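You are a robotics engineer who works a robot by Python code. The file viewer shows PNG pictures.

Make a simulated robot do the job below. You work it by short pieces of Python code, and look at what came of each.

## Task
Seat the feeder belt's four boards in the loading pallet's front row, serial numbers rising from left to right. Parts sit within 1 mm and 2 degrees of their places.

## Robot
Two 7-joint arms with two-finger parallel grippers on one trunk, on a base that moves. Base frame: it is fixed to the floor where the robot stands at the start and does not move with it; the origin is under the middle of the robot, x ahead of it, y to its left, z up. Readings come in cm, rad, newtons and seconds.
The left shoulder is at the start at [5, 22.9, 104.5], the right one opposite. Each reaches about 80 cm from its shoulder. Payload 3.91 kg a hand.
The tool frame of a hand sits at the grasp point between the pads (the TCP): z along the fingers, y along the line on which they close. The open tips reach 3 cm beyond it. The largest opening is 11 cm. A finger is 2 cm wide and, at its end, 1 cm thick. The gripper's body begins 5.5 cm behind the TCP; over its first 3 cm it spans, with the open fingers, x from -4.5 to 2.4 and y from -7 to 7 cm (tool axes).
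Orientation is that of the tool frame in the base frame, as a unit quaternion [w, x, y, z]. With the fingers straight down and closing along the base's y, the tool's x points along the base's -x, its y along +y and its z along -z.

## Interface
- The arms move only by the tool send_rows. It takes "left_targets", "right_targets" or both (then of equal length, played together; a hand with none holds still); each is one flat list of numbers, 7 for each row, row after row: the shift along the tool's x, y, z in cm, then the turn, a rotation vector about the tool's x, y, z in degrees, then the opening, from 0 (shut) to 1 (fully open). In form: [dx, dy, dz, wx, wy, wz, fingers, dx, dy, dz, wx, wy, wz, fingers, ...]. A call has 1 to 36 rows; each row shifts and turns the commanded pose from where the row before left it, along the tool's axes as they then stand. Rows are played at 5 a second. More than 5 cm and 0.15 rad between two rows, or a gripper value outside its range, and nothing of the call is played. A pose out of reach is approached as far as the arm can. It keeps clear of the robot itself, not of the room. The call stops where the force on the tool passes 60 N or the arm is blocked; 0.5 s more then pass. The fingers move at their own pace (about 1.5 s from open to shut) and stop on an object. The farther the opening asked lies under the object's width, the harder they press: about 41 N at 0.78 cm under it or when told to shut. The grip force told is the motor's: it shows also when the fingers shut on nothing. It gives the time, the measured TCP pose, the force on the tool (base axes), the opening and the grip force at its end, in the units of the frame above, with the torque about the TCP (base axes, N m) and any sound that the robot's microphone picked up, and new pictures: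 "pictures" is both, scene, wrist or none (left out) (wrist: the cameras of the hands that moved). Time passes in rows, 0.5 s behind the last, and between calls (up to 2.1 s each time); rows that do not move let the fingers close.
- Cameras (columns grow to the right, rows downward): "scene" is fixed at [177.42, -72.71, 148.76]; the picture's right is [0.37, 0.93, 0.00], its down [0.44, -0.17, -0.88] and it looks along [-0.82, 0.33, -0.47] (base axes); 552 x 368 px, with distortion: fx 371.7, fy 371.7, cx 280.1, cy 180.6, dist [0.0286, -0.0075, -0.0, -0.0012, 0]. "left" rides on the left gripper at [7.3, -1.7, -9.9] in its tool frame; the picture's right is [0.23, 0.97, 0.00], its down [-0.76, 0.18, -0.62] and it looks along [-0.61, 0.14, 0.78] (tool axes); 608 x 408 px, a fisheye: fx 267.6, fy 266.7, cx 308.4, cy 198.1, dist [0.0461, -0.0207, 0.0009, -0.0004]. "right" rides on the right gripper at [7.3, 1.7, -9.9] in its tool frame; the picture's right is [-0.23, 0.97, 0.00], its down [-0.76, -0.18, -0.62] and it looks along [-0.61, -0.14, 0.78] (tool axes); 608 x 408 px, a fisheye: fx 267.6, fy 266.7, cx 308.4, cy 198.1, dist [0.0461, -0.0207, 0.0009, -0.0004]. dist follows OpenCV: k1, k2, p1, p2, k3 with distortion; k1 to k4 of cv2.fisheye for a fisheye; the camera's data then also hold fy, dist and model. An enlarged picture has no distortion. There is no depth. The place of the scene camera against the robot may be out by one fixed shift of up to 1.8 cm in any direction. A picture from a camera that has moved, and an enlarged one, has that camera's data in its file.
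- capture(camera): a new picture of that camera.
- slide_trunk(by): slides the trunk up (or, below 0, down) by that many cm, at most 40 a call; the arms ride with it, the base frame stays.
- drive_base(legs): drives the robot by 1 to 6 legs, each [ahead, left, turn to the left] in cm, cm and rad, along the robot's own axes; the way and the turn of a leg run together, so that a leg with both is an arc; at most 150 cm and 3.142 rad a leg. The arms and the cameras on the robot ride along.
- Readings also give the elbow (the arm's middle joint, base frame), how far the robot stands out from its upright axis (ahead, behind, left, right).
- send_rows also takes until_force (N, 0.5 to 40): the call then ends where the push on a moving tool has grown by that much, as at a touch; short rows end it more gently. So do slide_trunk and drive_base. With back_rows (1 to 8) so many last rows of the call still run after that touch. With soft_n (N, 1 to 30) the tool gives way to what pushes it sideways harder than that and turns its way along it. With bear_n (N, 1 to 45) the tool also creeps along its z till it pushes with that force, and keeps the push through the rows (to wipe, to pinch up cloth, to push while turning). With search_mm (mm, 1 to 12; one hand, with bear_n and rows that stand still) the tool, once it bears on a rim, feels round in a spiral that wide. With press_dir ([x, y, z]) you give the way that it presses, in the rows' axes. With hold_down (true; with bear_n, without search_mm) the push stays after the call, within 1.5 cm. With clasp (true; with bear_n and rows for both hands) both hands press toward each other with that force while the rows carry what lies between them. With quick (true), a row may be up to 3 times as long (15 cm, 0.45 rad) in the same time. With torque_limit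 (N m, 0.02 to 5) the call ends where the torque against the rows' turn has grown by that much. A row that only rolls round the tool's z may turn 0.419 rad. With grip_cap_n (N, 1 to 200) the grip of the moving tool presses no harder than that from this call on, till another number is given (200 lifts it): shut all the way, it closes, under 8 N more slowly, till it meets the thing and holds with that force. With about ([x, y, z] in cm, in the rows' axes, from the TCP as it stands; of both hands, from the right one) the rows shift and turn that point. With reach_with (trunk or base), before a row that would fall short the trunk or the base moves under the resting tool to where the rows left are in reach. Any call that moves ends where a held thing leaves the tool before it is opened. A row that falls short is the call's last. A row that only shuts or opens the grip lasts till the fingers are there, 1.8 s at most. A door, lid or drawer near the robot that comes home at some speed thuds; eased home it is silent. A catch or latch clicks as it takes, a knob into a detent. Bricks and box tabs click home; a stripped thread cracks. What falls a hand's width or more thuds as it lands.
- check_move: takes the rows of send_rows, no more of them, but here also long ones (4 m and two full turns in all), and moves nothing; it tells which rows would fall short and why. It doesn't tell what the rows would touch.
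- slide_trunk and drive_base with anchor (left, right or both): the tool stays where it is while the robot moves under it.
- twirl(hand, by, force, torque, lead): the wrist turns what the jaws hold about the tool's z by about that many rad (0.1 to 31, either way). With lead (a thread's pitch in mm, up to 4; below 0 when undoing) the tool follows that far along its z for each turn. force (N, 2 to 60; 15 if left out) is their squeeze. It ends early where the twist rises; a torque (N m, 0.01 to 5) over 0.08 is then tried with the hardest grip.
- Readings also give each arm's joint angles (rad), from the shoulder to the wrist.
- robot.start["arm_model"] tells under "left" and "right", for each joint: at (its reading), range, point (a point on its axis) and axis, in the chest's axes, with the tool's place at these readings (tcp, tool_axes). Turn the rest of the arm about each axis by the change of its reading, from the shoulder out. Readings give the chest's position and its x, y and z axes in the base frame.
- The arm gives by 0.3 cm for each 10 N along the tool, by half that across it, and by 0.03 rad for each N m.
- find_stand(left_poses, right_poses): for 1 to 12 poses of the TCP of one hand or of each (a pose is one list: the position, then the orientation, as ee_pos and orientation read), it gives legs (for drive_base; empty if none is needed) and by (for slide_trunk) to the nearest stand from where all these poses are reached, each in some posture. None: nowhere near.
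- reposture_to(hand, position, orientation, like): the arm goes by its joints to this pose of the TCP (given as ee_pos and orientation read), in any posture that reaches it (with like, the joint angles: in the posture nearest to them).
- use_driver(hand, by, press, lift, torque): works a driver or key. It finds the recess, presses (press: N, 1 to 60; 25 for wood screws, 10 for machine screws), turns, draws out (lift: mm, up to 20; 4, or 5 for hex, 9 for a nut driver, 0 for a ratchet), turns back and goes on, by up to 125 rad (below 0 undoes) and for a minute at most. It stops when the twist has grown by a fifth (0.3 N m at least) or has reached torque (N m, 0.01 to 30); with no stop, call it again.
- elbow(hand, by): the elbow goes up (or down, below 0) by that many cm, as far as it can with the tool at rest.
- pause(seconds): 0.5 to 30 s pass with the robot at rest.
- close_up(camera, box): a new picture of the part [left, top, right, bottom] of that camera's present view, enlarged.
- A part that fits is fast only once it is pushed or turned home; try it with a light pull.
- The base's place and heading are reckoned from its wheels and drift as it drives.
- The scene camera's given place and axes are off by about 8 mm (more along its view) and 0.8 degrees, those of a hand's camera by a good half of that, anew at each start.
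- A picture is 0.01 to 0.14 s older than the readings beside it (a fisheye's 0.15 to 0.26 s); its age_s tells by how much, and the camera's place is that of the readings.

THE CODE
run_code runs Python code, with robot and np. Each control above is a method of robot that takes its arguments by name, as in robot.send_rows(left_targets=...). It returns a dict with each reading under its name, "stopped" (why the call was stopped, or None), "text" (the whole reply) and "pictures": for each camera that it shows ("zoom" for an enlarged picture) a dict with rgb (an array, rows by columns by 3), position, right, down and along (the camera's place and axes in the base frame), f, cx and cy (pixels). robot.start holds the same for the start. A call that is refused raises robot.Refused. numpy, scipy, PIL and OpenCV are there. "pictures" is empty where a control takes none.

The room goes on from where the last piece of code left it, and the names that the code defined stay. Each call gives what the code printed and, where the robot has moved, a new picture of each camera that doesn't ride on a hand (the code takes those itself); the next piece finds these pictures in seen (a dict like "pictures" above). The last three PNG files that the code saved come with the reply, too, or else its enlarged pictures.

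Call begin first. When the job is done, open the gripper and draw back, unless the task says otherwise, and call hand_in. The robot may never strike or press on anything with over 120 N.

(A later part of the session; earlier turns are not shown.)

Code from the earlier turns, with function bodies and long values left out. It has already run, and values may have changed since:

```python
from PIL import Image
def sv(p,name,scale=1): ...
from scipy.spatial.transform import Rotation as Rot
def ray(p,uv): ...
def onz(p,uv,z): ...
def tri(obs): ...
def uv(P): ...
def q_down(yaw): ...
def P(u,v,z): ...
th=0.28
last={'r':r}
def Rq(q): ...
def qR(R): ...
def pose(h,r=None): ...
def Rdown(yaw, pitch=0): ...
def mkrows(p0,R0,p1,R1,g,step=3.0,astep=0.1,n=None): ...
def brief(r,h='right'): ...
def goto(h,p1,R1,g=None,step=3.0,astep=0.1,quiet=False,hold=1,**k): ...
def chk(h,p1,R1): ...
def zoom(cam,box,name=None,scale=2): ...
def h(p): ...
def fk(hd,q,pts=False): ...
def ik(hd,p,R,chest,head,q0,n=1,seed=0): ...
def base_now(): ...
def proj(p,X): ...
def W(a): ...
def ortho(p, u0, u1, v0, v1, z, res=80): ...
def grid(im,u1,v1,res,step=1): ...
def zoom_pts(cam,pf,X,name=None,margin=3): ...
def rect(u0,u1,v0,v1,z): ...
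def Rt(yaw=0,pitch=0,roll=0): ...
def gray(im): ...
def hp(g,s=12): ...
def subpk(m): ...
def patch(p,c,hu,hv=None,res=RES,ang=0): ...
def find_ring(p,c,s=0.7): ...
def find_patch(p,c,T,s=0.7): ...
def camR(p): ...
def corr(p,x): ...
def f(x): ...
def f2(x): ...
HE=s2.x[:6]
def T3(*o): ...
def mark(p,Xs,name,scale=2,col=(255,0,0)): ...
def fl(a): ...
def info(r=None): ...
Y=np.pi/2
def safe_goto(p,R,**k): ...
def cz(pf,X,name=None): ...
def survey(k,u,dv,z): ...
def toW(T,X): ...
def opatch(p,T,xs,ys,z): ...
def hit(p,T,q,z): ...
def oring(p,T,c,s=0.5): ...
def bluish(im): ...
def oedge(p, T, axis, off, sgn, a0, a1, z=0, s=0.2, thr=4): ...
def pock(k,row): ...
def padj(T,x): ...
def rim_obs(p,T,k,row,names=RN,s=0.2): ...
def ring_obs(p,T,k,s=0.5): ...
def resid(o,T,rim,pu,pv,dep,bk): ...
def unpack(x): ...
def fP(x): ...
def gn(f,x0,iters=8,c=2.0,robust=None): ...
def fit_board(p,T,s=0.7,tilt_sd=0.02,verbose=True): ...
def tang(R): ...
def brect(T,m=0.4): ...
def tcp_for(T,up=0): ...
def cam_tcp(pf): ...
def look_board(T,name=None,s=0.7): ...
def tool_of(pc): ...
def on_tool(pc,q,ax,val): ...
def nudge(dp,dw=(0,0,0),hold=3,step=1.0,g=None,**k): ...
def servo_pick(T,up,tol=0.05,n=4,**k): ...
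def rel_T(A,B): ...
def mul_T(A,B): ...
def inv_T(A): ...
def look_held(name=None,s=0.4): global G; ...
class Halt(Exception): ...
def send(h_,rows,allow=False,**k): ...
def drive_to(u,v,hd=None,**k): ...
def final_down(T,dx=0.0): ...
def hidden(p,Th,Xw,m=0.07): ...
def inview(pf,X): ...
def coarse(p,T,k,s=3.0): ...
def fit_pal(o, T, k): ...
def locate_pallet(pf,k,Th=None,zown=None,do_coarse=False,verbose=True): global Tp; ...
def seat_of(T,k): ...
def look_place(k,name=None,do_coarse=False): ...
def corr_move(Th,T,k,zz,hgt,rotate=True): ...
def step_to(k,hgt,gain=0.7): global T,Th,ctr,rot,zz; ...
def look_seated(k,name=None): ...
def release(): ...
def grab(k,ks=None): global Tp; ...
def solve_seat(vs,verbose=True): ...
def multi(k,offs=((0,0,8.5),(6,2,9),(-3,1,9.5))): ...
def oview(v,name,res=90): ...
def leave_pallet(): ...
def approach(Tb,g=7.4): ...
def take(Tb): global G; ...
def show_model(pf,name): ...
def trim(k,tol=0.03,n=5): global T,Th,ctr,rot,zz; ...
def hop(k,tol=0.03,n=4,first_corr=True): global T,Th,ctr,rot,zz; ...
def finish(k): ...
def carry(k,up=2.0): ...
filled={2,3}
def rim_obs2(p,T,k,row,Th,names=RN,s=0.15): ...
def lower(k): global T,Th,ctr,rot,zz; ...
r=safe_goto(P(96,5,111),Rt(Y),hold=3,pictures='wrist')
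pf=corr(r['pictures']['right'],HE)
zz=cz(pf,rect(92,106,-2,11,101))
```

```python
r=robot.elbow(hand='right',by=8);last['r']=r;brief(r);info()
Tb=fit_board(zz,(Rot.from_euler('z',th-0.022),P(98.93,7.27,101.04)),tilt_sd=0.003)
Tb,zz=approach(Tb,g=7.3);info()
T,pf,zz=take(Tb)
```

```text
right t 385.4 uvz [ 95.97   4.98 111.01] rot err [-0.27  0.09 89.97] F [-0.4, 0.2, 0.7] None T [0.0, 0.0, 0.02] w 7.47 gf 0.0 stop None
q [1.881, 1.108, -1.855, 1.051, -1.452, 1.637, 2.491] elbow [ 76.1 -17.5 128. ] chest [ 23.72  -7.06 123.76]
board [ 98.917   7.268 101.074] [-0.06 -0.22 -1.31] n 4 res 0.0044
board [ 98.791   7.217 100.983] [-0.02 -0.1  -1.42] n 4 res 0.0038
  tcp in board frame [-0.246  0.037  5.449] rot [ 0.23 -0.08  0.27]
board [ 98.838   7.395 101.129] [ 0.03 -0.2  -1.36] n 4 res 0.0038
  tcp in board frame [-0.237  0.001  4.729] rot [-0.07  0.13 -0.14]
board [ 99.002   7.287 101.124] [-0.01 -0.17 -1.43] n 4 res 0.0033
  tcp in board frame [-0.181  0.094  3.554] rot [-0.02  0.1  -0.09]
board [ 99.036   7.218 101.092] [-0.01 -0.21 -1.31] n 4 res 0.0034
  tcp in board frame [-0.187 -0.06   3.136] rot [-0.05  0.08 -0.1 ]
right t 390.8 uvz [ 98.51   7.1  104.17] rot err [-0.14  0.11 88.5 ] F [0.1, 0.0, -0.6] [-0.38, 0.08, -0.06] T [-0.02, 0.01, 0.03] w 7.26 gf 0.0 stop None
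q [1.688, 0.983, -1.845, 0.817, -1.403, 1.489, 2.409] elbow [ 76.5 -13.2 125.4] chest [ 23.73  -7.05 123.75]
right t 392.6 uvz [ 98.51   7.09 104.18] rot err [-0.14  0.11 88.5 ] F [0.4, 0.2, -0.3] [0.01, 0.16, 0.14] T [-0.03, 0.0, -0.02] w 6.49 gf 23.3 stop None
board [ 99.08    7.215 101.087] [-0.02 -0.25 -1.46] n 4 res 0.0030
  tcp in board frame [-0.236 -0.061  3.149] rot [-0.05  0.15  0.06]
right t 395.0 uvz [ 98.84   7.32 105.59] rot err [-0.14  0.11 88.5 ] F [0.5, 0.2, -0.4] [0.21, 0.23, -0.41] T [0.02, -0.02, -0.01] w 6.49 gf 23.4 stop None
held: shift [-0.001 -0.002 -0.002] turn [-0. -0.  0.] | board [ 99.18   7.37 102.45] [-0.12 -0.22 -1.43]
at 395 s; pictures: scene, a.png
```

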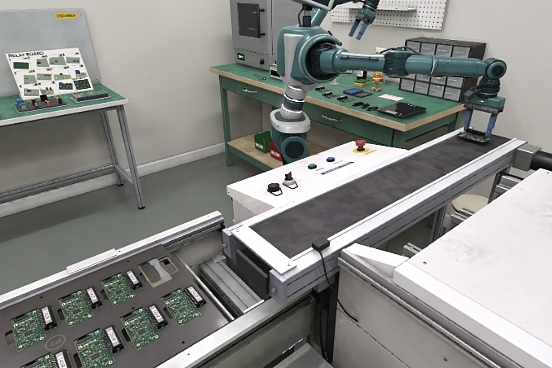

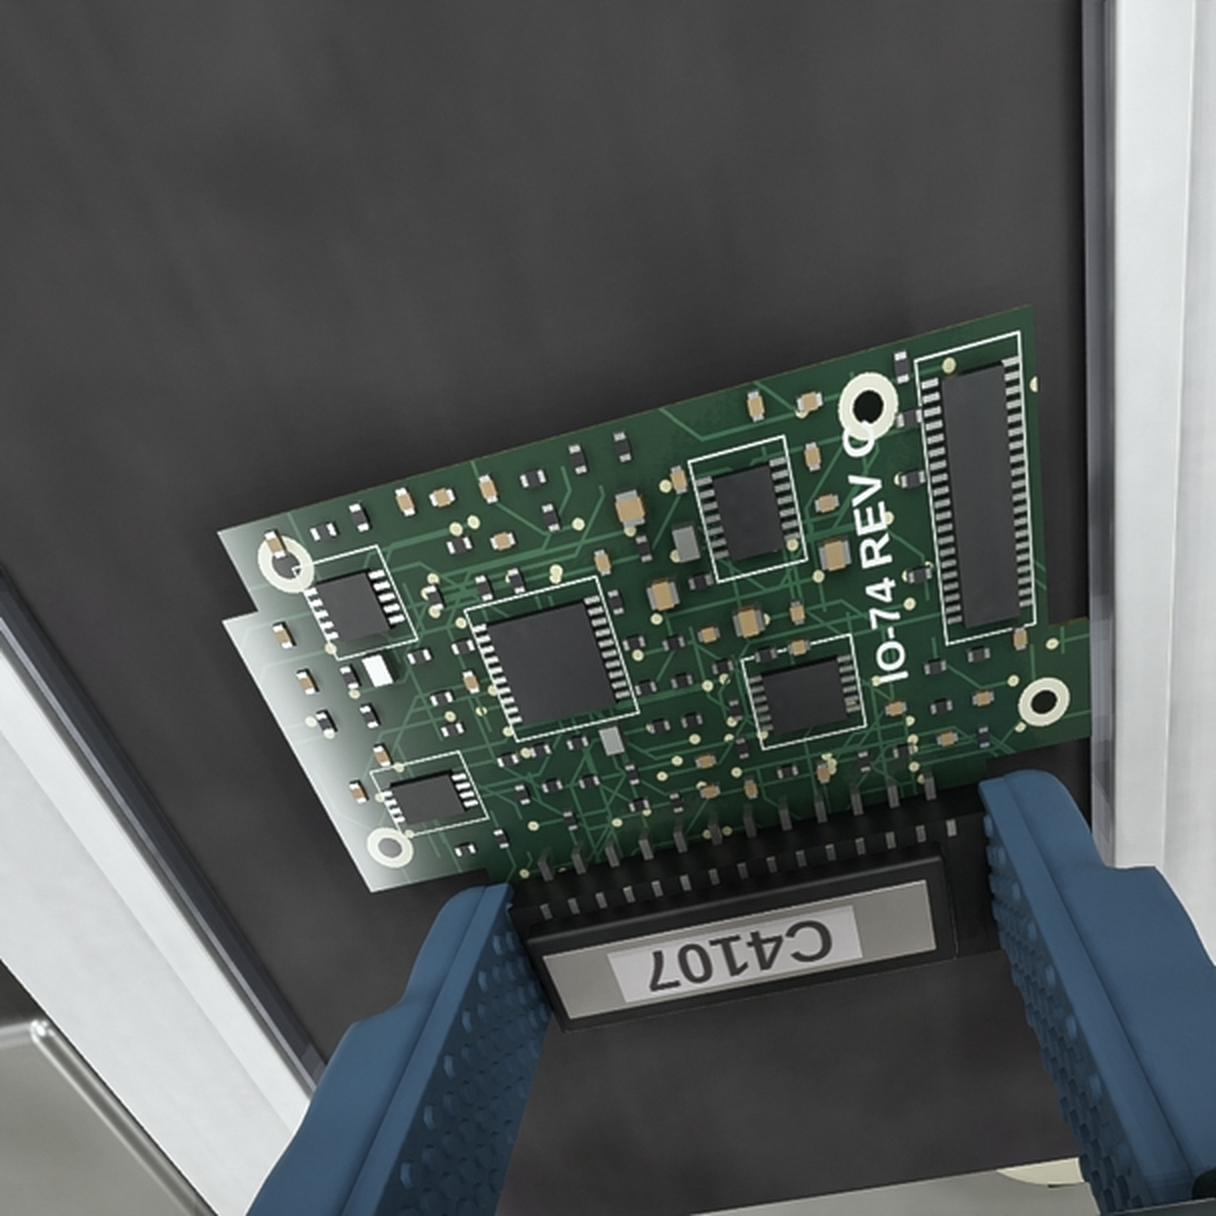

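```python
r=safe_goto(P(100.3,-1,106.3),Rt(Y+0.14),step=0.8);info()
look_held()
drive_to(22.2,-40,0.85,until_force=15);brief(last['r'])
T,pf,zz=look_held()
carry(0)
Th,T,zz,ctr,rot=look_place(0,do_coarse=True)
pf=corr(robot.capture(camera='right')['pictures']['right'],HE);show_model(pf,'a.png')
```

```text
right t 397.7 uvz [100.33  -1.07 105.99] rot err [ 0.05 -0.39 98.2 ] F [-0.1, -0.1, -0.6] None T [-0.02, 0.0, 0.04] w 6.49 gf 22.7 stop None
q [1.82, 1.169, -1.93, 0.904, -1.414, 1.525, 2.136] elbow [ 76.5 -19.3 126. ] chest [ 23.64  -6.98 123.3 ]
held: shift [ 0.     0.001 -0.   ] turn [-0.    0.02  0.01] | board [100.75  -1.   102.94] [ 0.19 -0.33  8.12]
base [ 22.49 -39.56 123.22] 0.851 None [52.3, 29.5, 48.1, 66.9] 406.1
right t 406.1 uvz [ 99.18 -44.49 106.09] rot err [ 0.14 -0.11 89.97] F [0.6, -0.6, -0.8] None T [0.03, 0.02, 0.0] w 6.49 gf 22.9 stop None
held: shift [ 0.    -0.001  0.001] turn [ 0.01 -0.01 -0.  ] | board [ 99.66 -44.31 102.92] [ 0.26 -0.29 -0.19]
base [ 21.32 -76.48 123.39] 0.853 None [52.3, 29.5, 48.1, 66.9] 415.1
right t 415.1 uvz [ 98.2  -81.28 108.06] rot err [ 0.14 -0.11 90.06] F [-0.8, -0.4, -0.4] None T [0.01, 0.04, -0.01] w 6.49 gf 22.8 stop None
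held: shift [-0.001  0.     0.001] turn [0.02 0.   0.  ] | board [ 98.56 -81.22 104.98] [ 0.31 -0.29  0.06]
q [1.969, 2.22, -1.937, 1.976, -1.805, 1.621, 2.217] elbow [  51.  -116.7  115.8] chest [ 21.44 -76.48 123.08]
right t 425.3 uvz [ 70.89 -97.41  93.22] rot err [-0.18  0.36 88.82] F [-0.2, -0.2, -0.1] [-0.09, 0.02, -0.3] T [0.02, 0.03, 0.0] w 6.49 gf 23.0 stop None
q [1.958, 2.311, -2.133, 2.147, -1.936, 1.499, 2.363] elbow [  48.1 -116.8  115.2] chest [ 21.39 -76.47 123.7 ]
held: shift [-0.001 -0.002 -0.002] turn [ 0.   -0.01  0.  ] | board [ 71.12 -97.4   89.98] [-0.21 -0.05 -0.99]
  pallet [ 70.54 -98.32  85.05] [-0.04 -0.16 -2.53] rings 4 med 0.002 edges [('right00', -0.03)] good 8
  board centre vs seat [0.619 0.944 5.077] rot [-0.18  0.1   1.55]
at 425 s; pictures: scene, a.png
```

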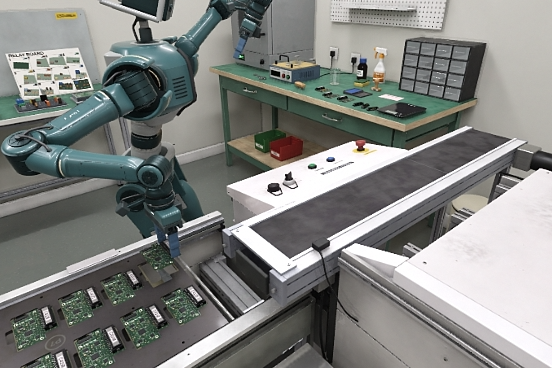

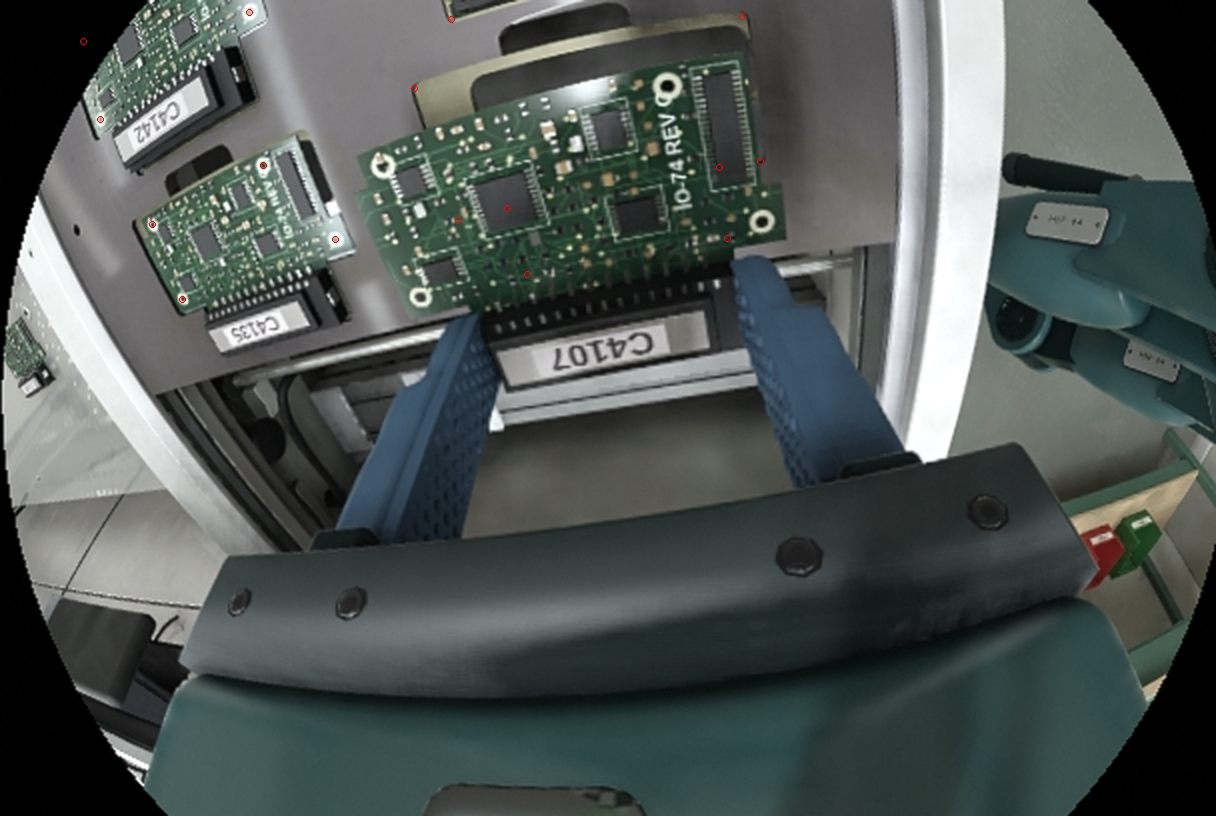

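```python
lower(0);info()
hop(0,tol=0.028)
```

```text
held: shift [0.    0.    0.001] turn [-0.  0. -0.] | board [ 70.57 -98.24  87.07] [ 0.19 -0.45 -2.53]
  pallet [ 70.59 -98.31  85.26] [ 0.04 -0.15 -2.53] rings 4 med 0.001 edges [] good 8
  board centre vs seat [-0.016  0.077  1.938] rot [ 0.15 -0.29 -0.  ]
held: shift [-0.     0.001 -0.001] turn [ 0.   -0.01 -0.  ] | board [ 70.64 -98.41  86.27] [ 0.06 -0.33 -2.56]
  pallet [ 70.63 -98.35  85.16] [-0.08 -0.07 -2.58] rings 4 med 0.002 edges [('right00', 0.16), ('right00', 0.16)] good 6
  board centre vs seat [ 0.012 -0.056  1.248] rot [ 0.15 -0.26  0.02]
F [0.04, 0.11, -0.51] [-0.4, 0.2, 0.3] None
held: shift [ 0.    -0.     0.001] turn [0.01 0.   0.  ] | board [ 70.65 -98.23  85.8 ] [ 0.22 -0.39 -2.51]
  pallet [ 70.61 -98.2   85.15] [ 0.06 -0.1  -2.55] rings 4 med 0.002 edges [('right00', 0.16), ('right00', 0.11)] good 7
  board centre vs seat [ 0.048 -0.021  0.779] rot [ 0.17 -0.28  0.04]
F [-0.24, -0.18, -0.37] [-0.1, 0.2, -0.1] None
held: shift [-0.001  0.    -0.   ] turn [ 0.   -0.01  0.  ] | board [ 70.51 -98.29  85.42] [ 0.2  -0.31 -2.54]
  pallet [ 70.52 -98.26  85.13] [ 0.03 -0.05 -2.56] rings 4 med 0.002 edges [('right00', 0.08), ('right00', 0.13)] good 9
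  board centre vs seat [-0.005 -0.032  0.42 ] rot [ 0.18 -0.26  0.03]
F [0.33, -0.06, -0.27] [0.0, 0.3, -0.8] None
held: shift [ 0.     0.    -0.001] turn [-0.01  0.   -0.  ] | board [ 70.59 -98.3   85.13] [ 0.12 -0.34 -2.59]
  pallet [ 70.61 -98.27  85.11] [-0.05 -0.08 -2.61] rings 4 med 0.002 edges [('right00', 0.1), ('right00', 0.11)] good 13
  board centre vs seat [-0.012 -0.03   0.153] rot [ 0.17 -0.27  0.03]
F [0.03, -0.31, -0.37] [0.6, 0.4, 0.0] None
held: shift [-0.    -0.     0.001] turn [0.01 0.   0.  ] | board [ 70.59 -98.24  85.08] [ 0.22 -0.37 -2.54]
  pallet [ 70.6  -98.22  85.16] [ 0.05 -0.1  -2.57] rings 4 med 0.002 edges [('right00', 0.09), ('right00', 0.11)] good 13
  board centre vs seat [-0.009 -0.025  0.042] rot [ 0.18 -0.26  0.04]
q [1.911, 2.306, -2.265, 2.086, -1.995, 1.316, 2.381] elbow [  47.9 -117.3  115.6] chest [ 21.31 -76.46 123.14]
at 435 s; pictures: scene, a.png
```

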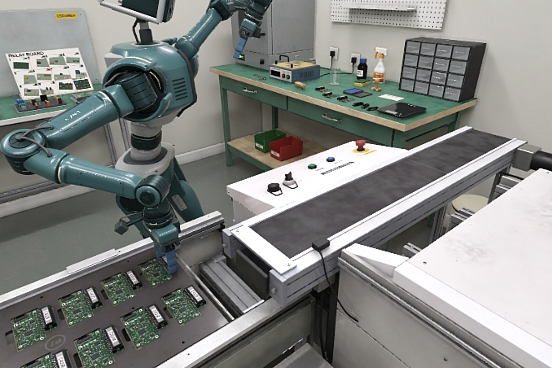

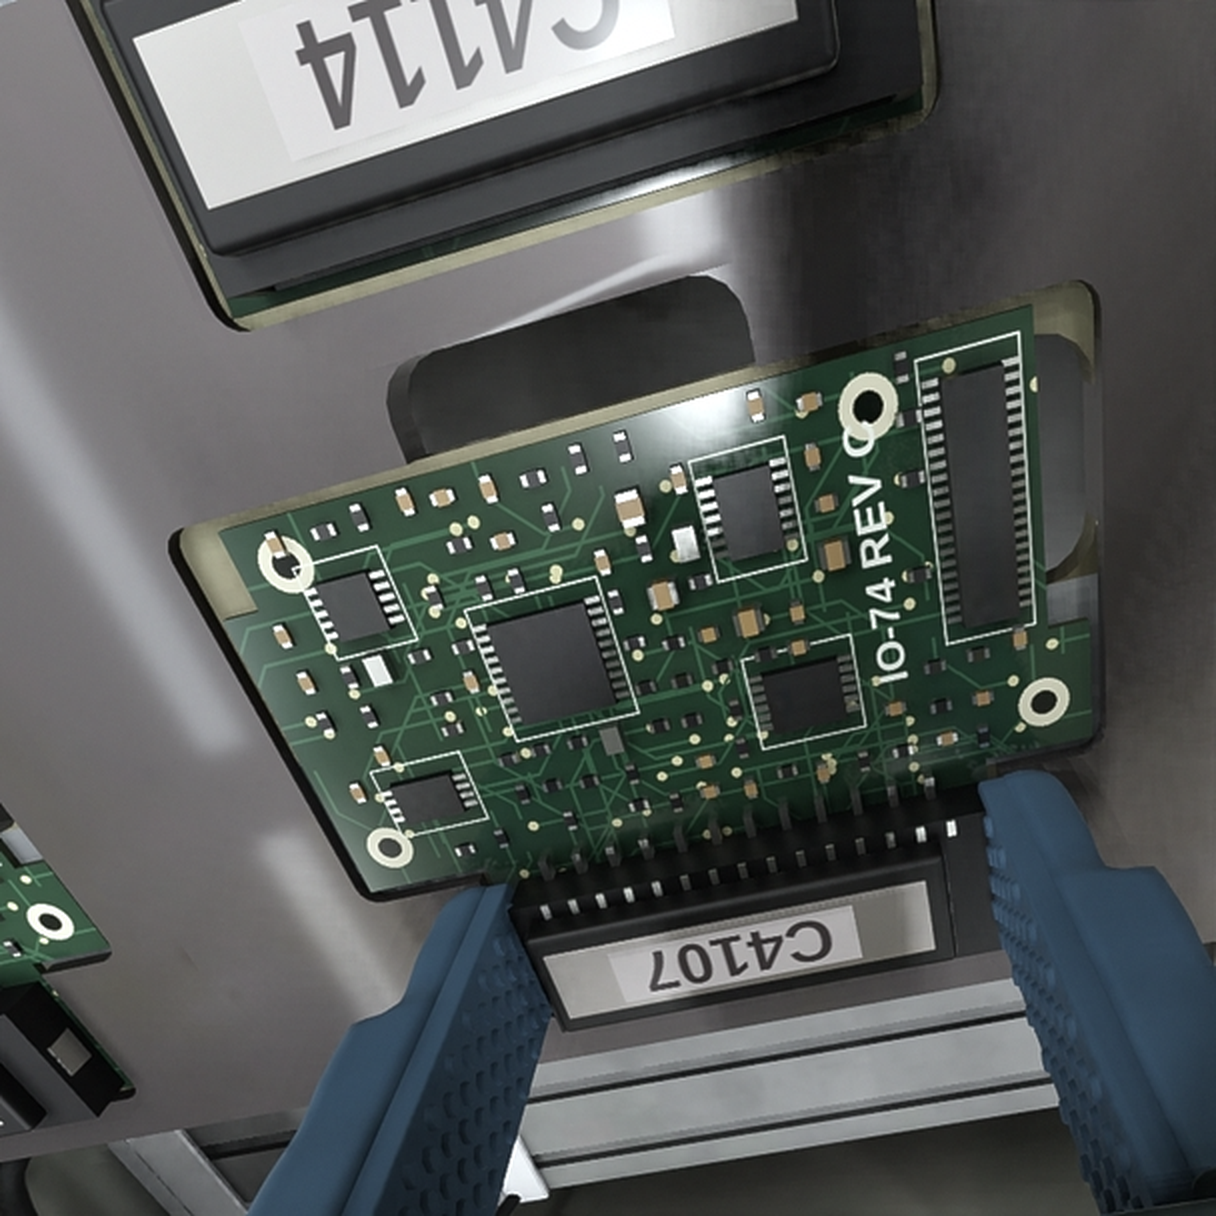

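```python
res0=finish(0);filled.add(0);info()
```

```text
right t 436.6 uvz [ 70.26 -98.51  88.26] rot err [ 0.04 -0.25 87.51] F [-0.1, -0.7, 0.6] [-0.08, 0.05, 0.02] T [-0.02, 0.03, -0.02] w 7.49 gf 0.1 stop None
  pallet [ 70.59 -98.24  85.18] [ 0.01 -0.03 -2.54] rings 8 med 0.003 edges [('near00', 0.05), ('right00', 0.11), ('right00', 0.11)] good 13
SEAT 0 centre [-0.016 -0.028  0.01 ] rot [-0.09 -0.08  0.09]
MULTI seat 0 centre [-0.015 -0.022  0.008] rot [-0.05 -0.03  0.09] [(32, 4, 0.003, 0.0046), (29, 3, 0.0034, 0.0044)]
q [1.944, 2.122, -2.101, 1.969, -1.831, 1.452, 2.388] elbow [  53.8 -115.7  117.2] chest [ 21.36 -76.41 123.36]
at 442 s; pictures: scene, a.png
```

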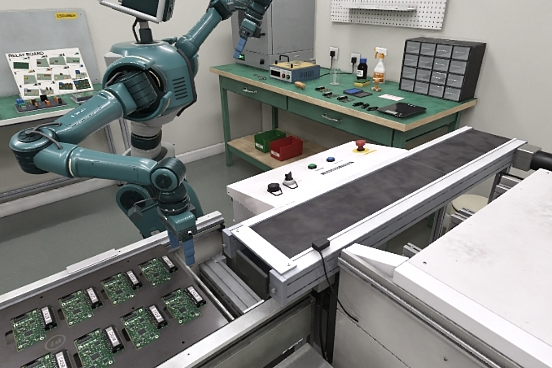

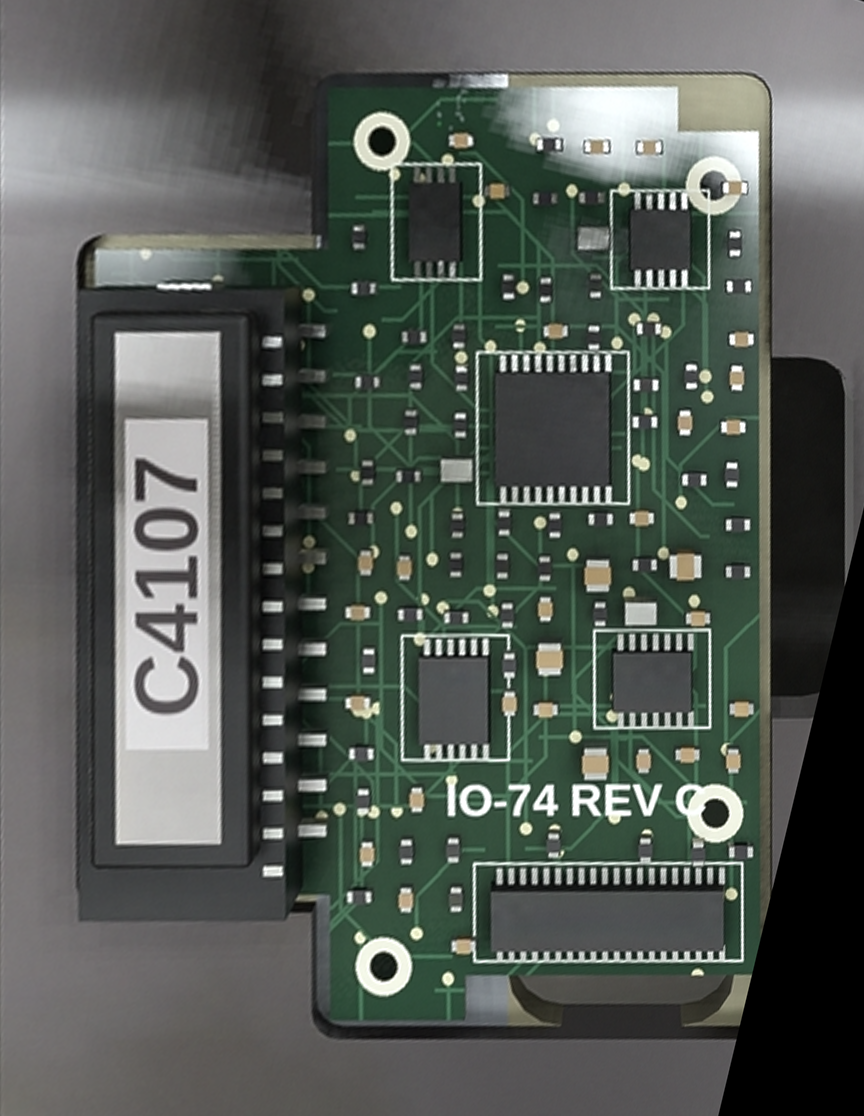

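```python
r=robot.elbow(hand='right',by=15);last['r']=r;info()
ims=[]
for k in range(4):
    vs,res=multi(k,((2,0,9.5),));info()
    oview(vs[0],'t%d.tmp.png'%k,res=32);ims.append(np.array(Image.open('t%d.tmp.png'%k)))
import os
for k in range(4): os.remove('t%d.tmp.png'%k)
Image.fromarray(np.hstack(ims)).save('a.png')
```

```text
q [0.782, 2.005, -1.428, 1.97, -1.489, 0.909, 2.438] elbow [  58.5 -112.7  131.4] chest [ 21.35 -76.38 123.12]
MULTI seat 0 centre [-0.016 -0.024  0.009] rot [-0.06 -0.09  0.08] [(32, 4, 0.0027, 0.0046)]
q [0.768, 2.121, -1.499, 2.094, -1.499, 0.827, 2.426] elbow [  56.1 -113.2  133.6] chest [ 21.37 -76.35 123.12]
MULTI seat 1 centre [-0.005  0.014  0.013] rot [-0.06 -0.08 -0.24] [(32, 3, 0.003, 0.0042)]
q [0.812, 2.243, -1.688, 1.955, -1.33, 0.749, 2.046] elbow [  52.9 -114.2  135.4] chest [ 21.36 -76.35 123.12]
MULTI seat 2 centre [ 0.013 -0.028  0.005] rot [ 0.03 -0.08  0.21] [(32, 7, 0.0059, 0.0048)]
q [0.963, 2.302, -1.861, 1.724, -1.169, 0.803, 1.662] elbow [  49.6 -115.6  134.1] chest [ 21.4  -76.47 123.23]
MULTI seat 3 centre [-0.028  0.01   0.006] rot [-0.04 -0.09  0.12] [(30, 4, 0.0029, 0.0044)]
q [1.134, 2.306, -1.993, 1.398, -1.061, 0.93, 1.319] elbow [  48.1 -117.1  130.8] chest [ 21.35 -76.47 123.31]
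at 450 s; pictures: scene, a.png
```

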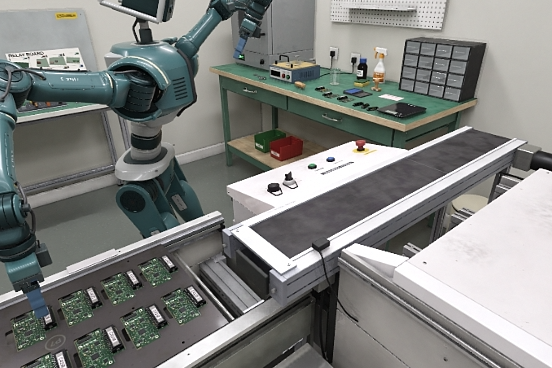

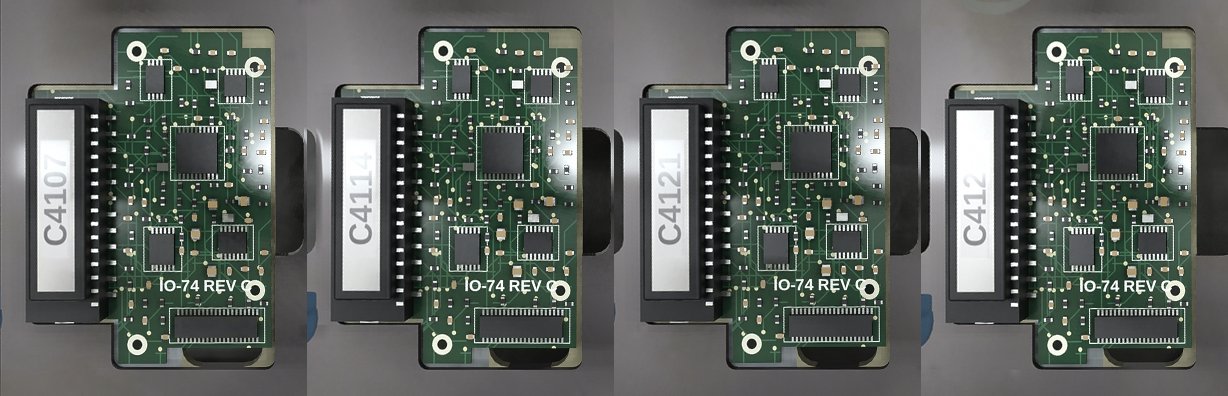

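```python
safe_goto(P(75,-118,104),Rt(Y),g=1.0)
safe_goto(P(78,-92,114),Rt(Y));info()
drive_to(5,-70,until_force=15)
brief(last['r']);brief(last['r'],'left')
zoom('scene',[0,235,215,368],'a.png')
zoom('scene',[220,110,500,290],'b.png')
```

```text
right t 451.8 uvz [  74.95 -117.96  104.08] rot err [-0.25 -0.04 89.8 ] F [-0.2, 0.1, 0.0] None T [0.02, 0.0, 0.02] w 10.98 gf 0.0 stop None
right t 454.3 uvz [ 77.88 -92.1  113.84] rot err [-0.02  0.13 90.13] F [0.7, -0.8, -0.2] None T [-0.01, -0.03, 0.02] w 10.98 gf 0.1 stop None
q [0.497, 2.29, -0.744, 1.951, -1.016, 1.265, 2.279] elbow [  54.7 -109.5  141. ] chest [ 21.39 -76.48 123.23]
base [  4.98 -69.85 123.32] 0.847 None [44.9, 29.5, 48.2, 58.8] 458.3
right t 458.3 uvz [ 61.47 -85.69 113.94] rot err [-0.05  0.38 89.97] F [0.0, -1.2, 0.2] None T [0.01, -0.02, -0.04] w 10.98 gf 0.1 stop None
left t 458.3 uvz [ 12.8  -35.3  129.11] rot err [-17.39  20.25  47.3 ] F [-0.2, 0.1, -0.7] None T [-0.01, -0.01, -0.02] w 10.99 gf 0.1 stop None
at 458 s; pictures: scene, a.png, b.png
```

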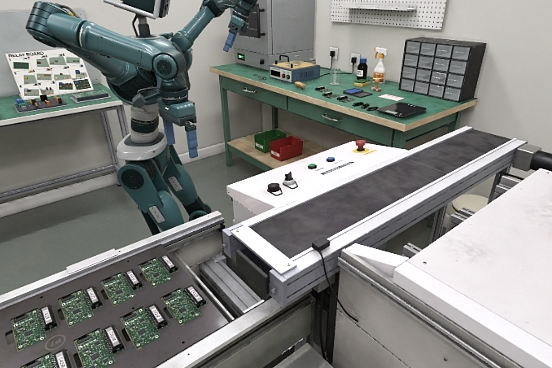

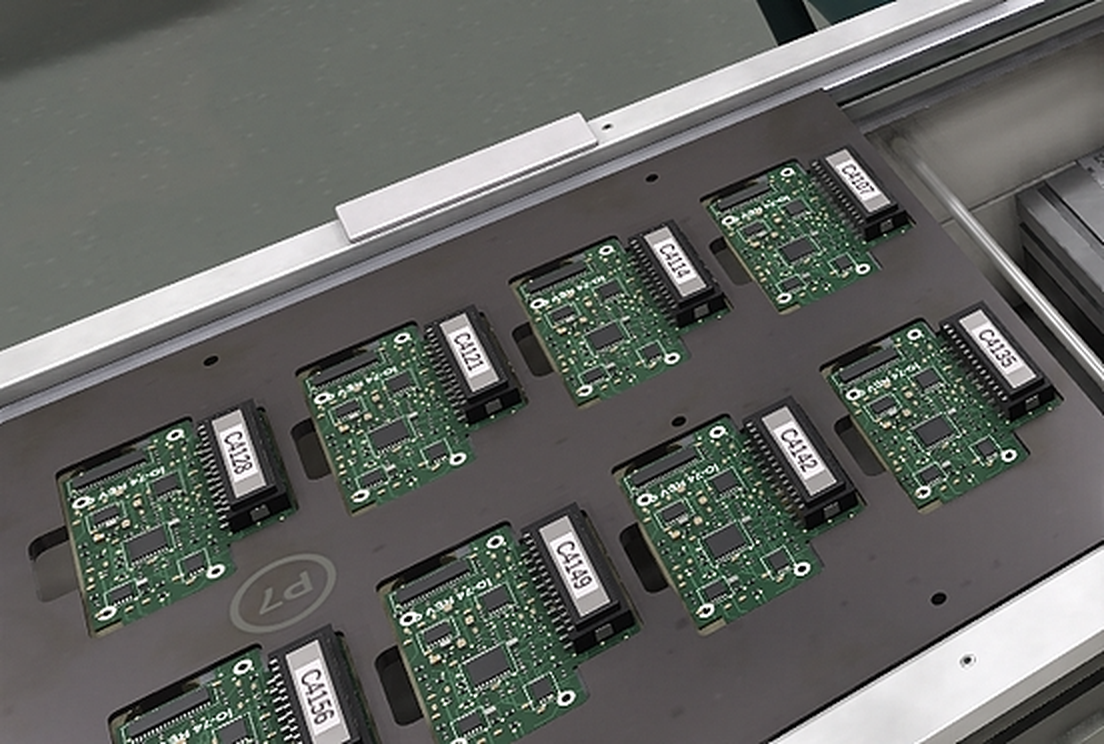

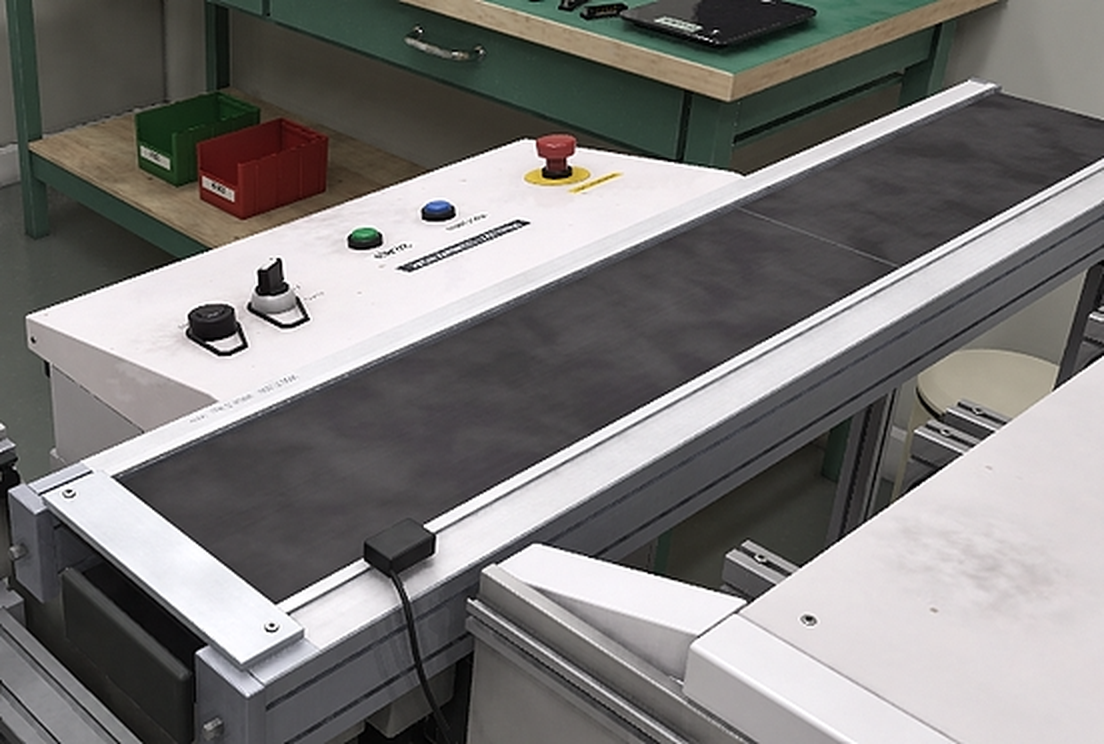

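Request:
hand_in()

```text
Handed in.
```

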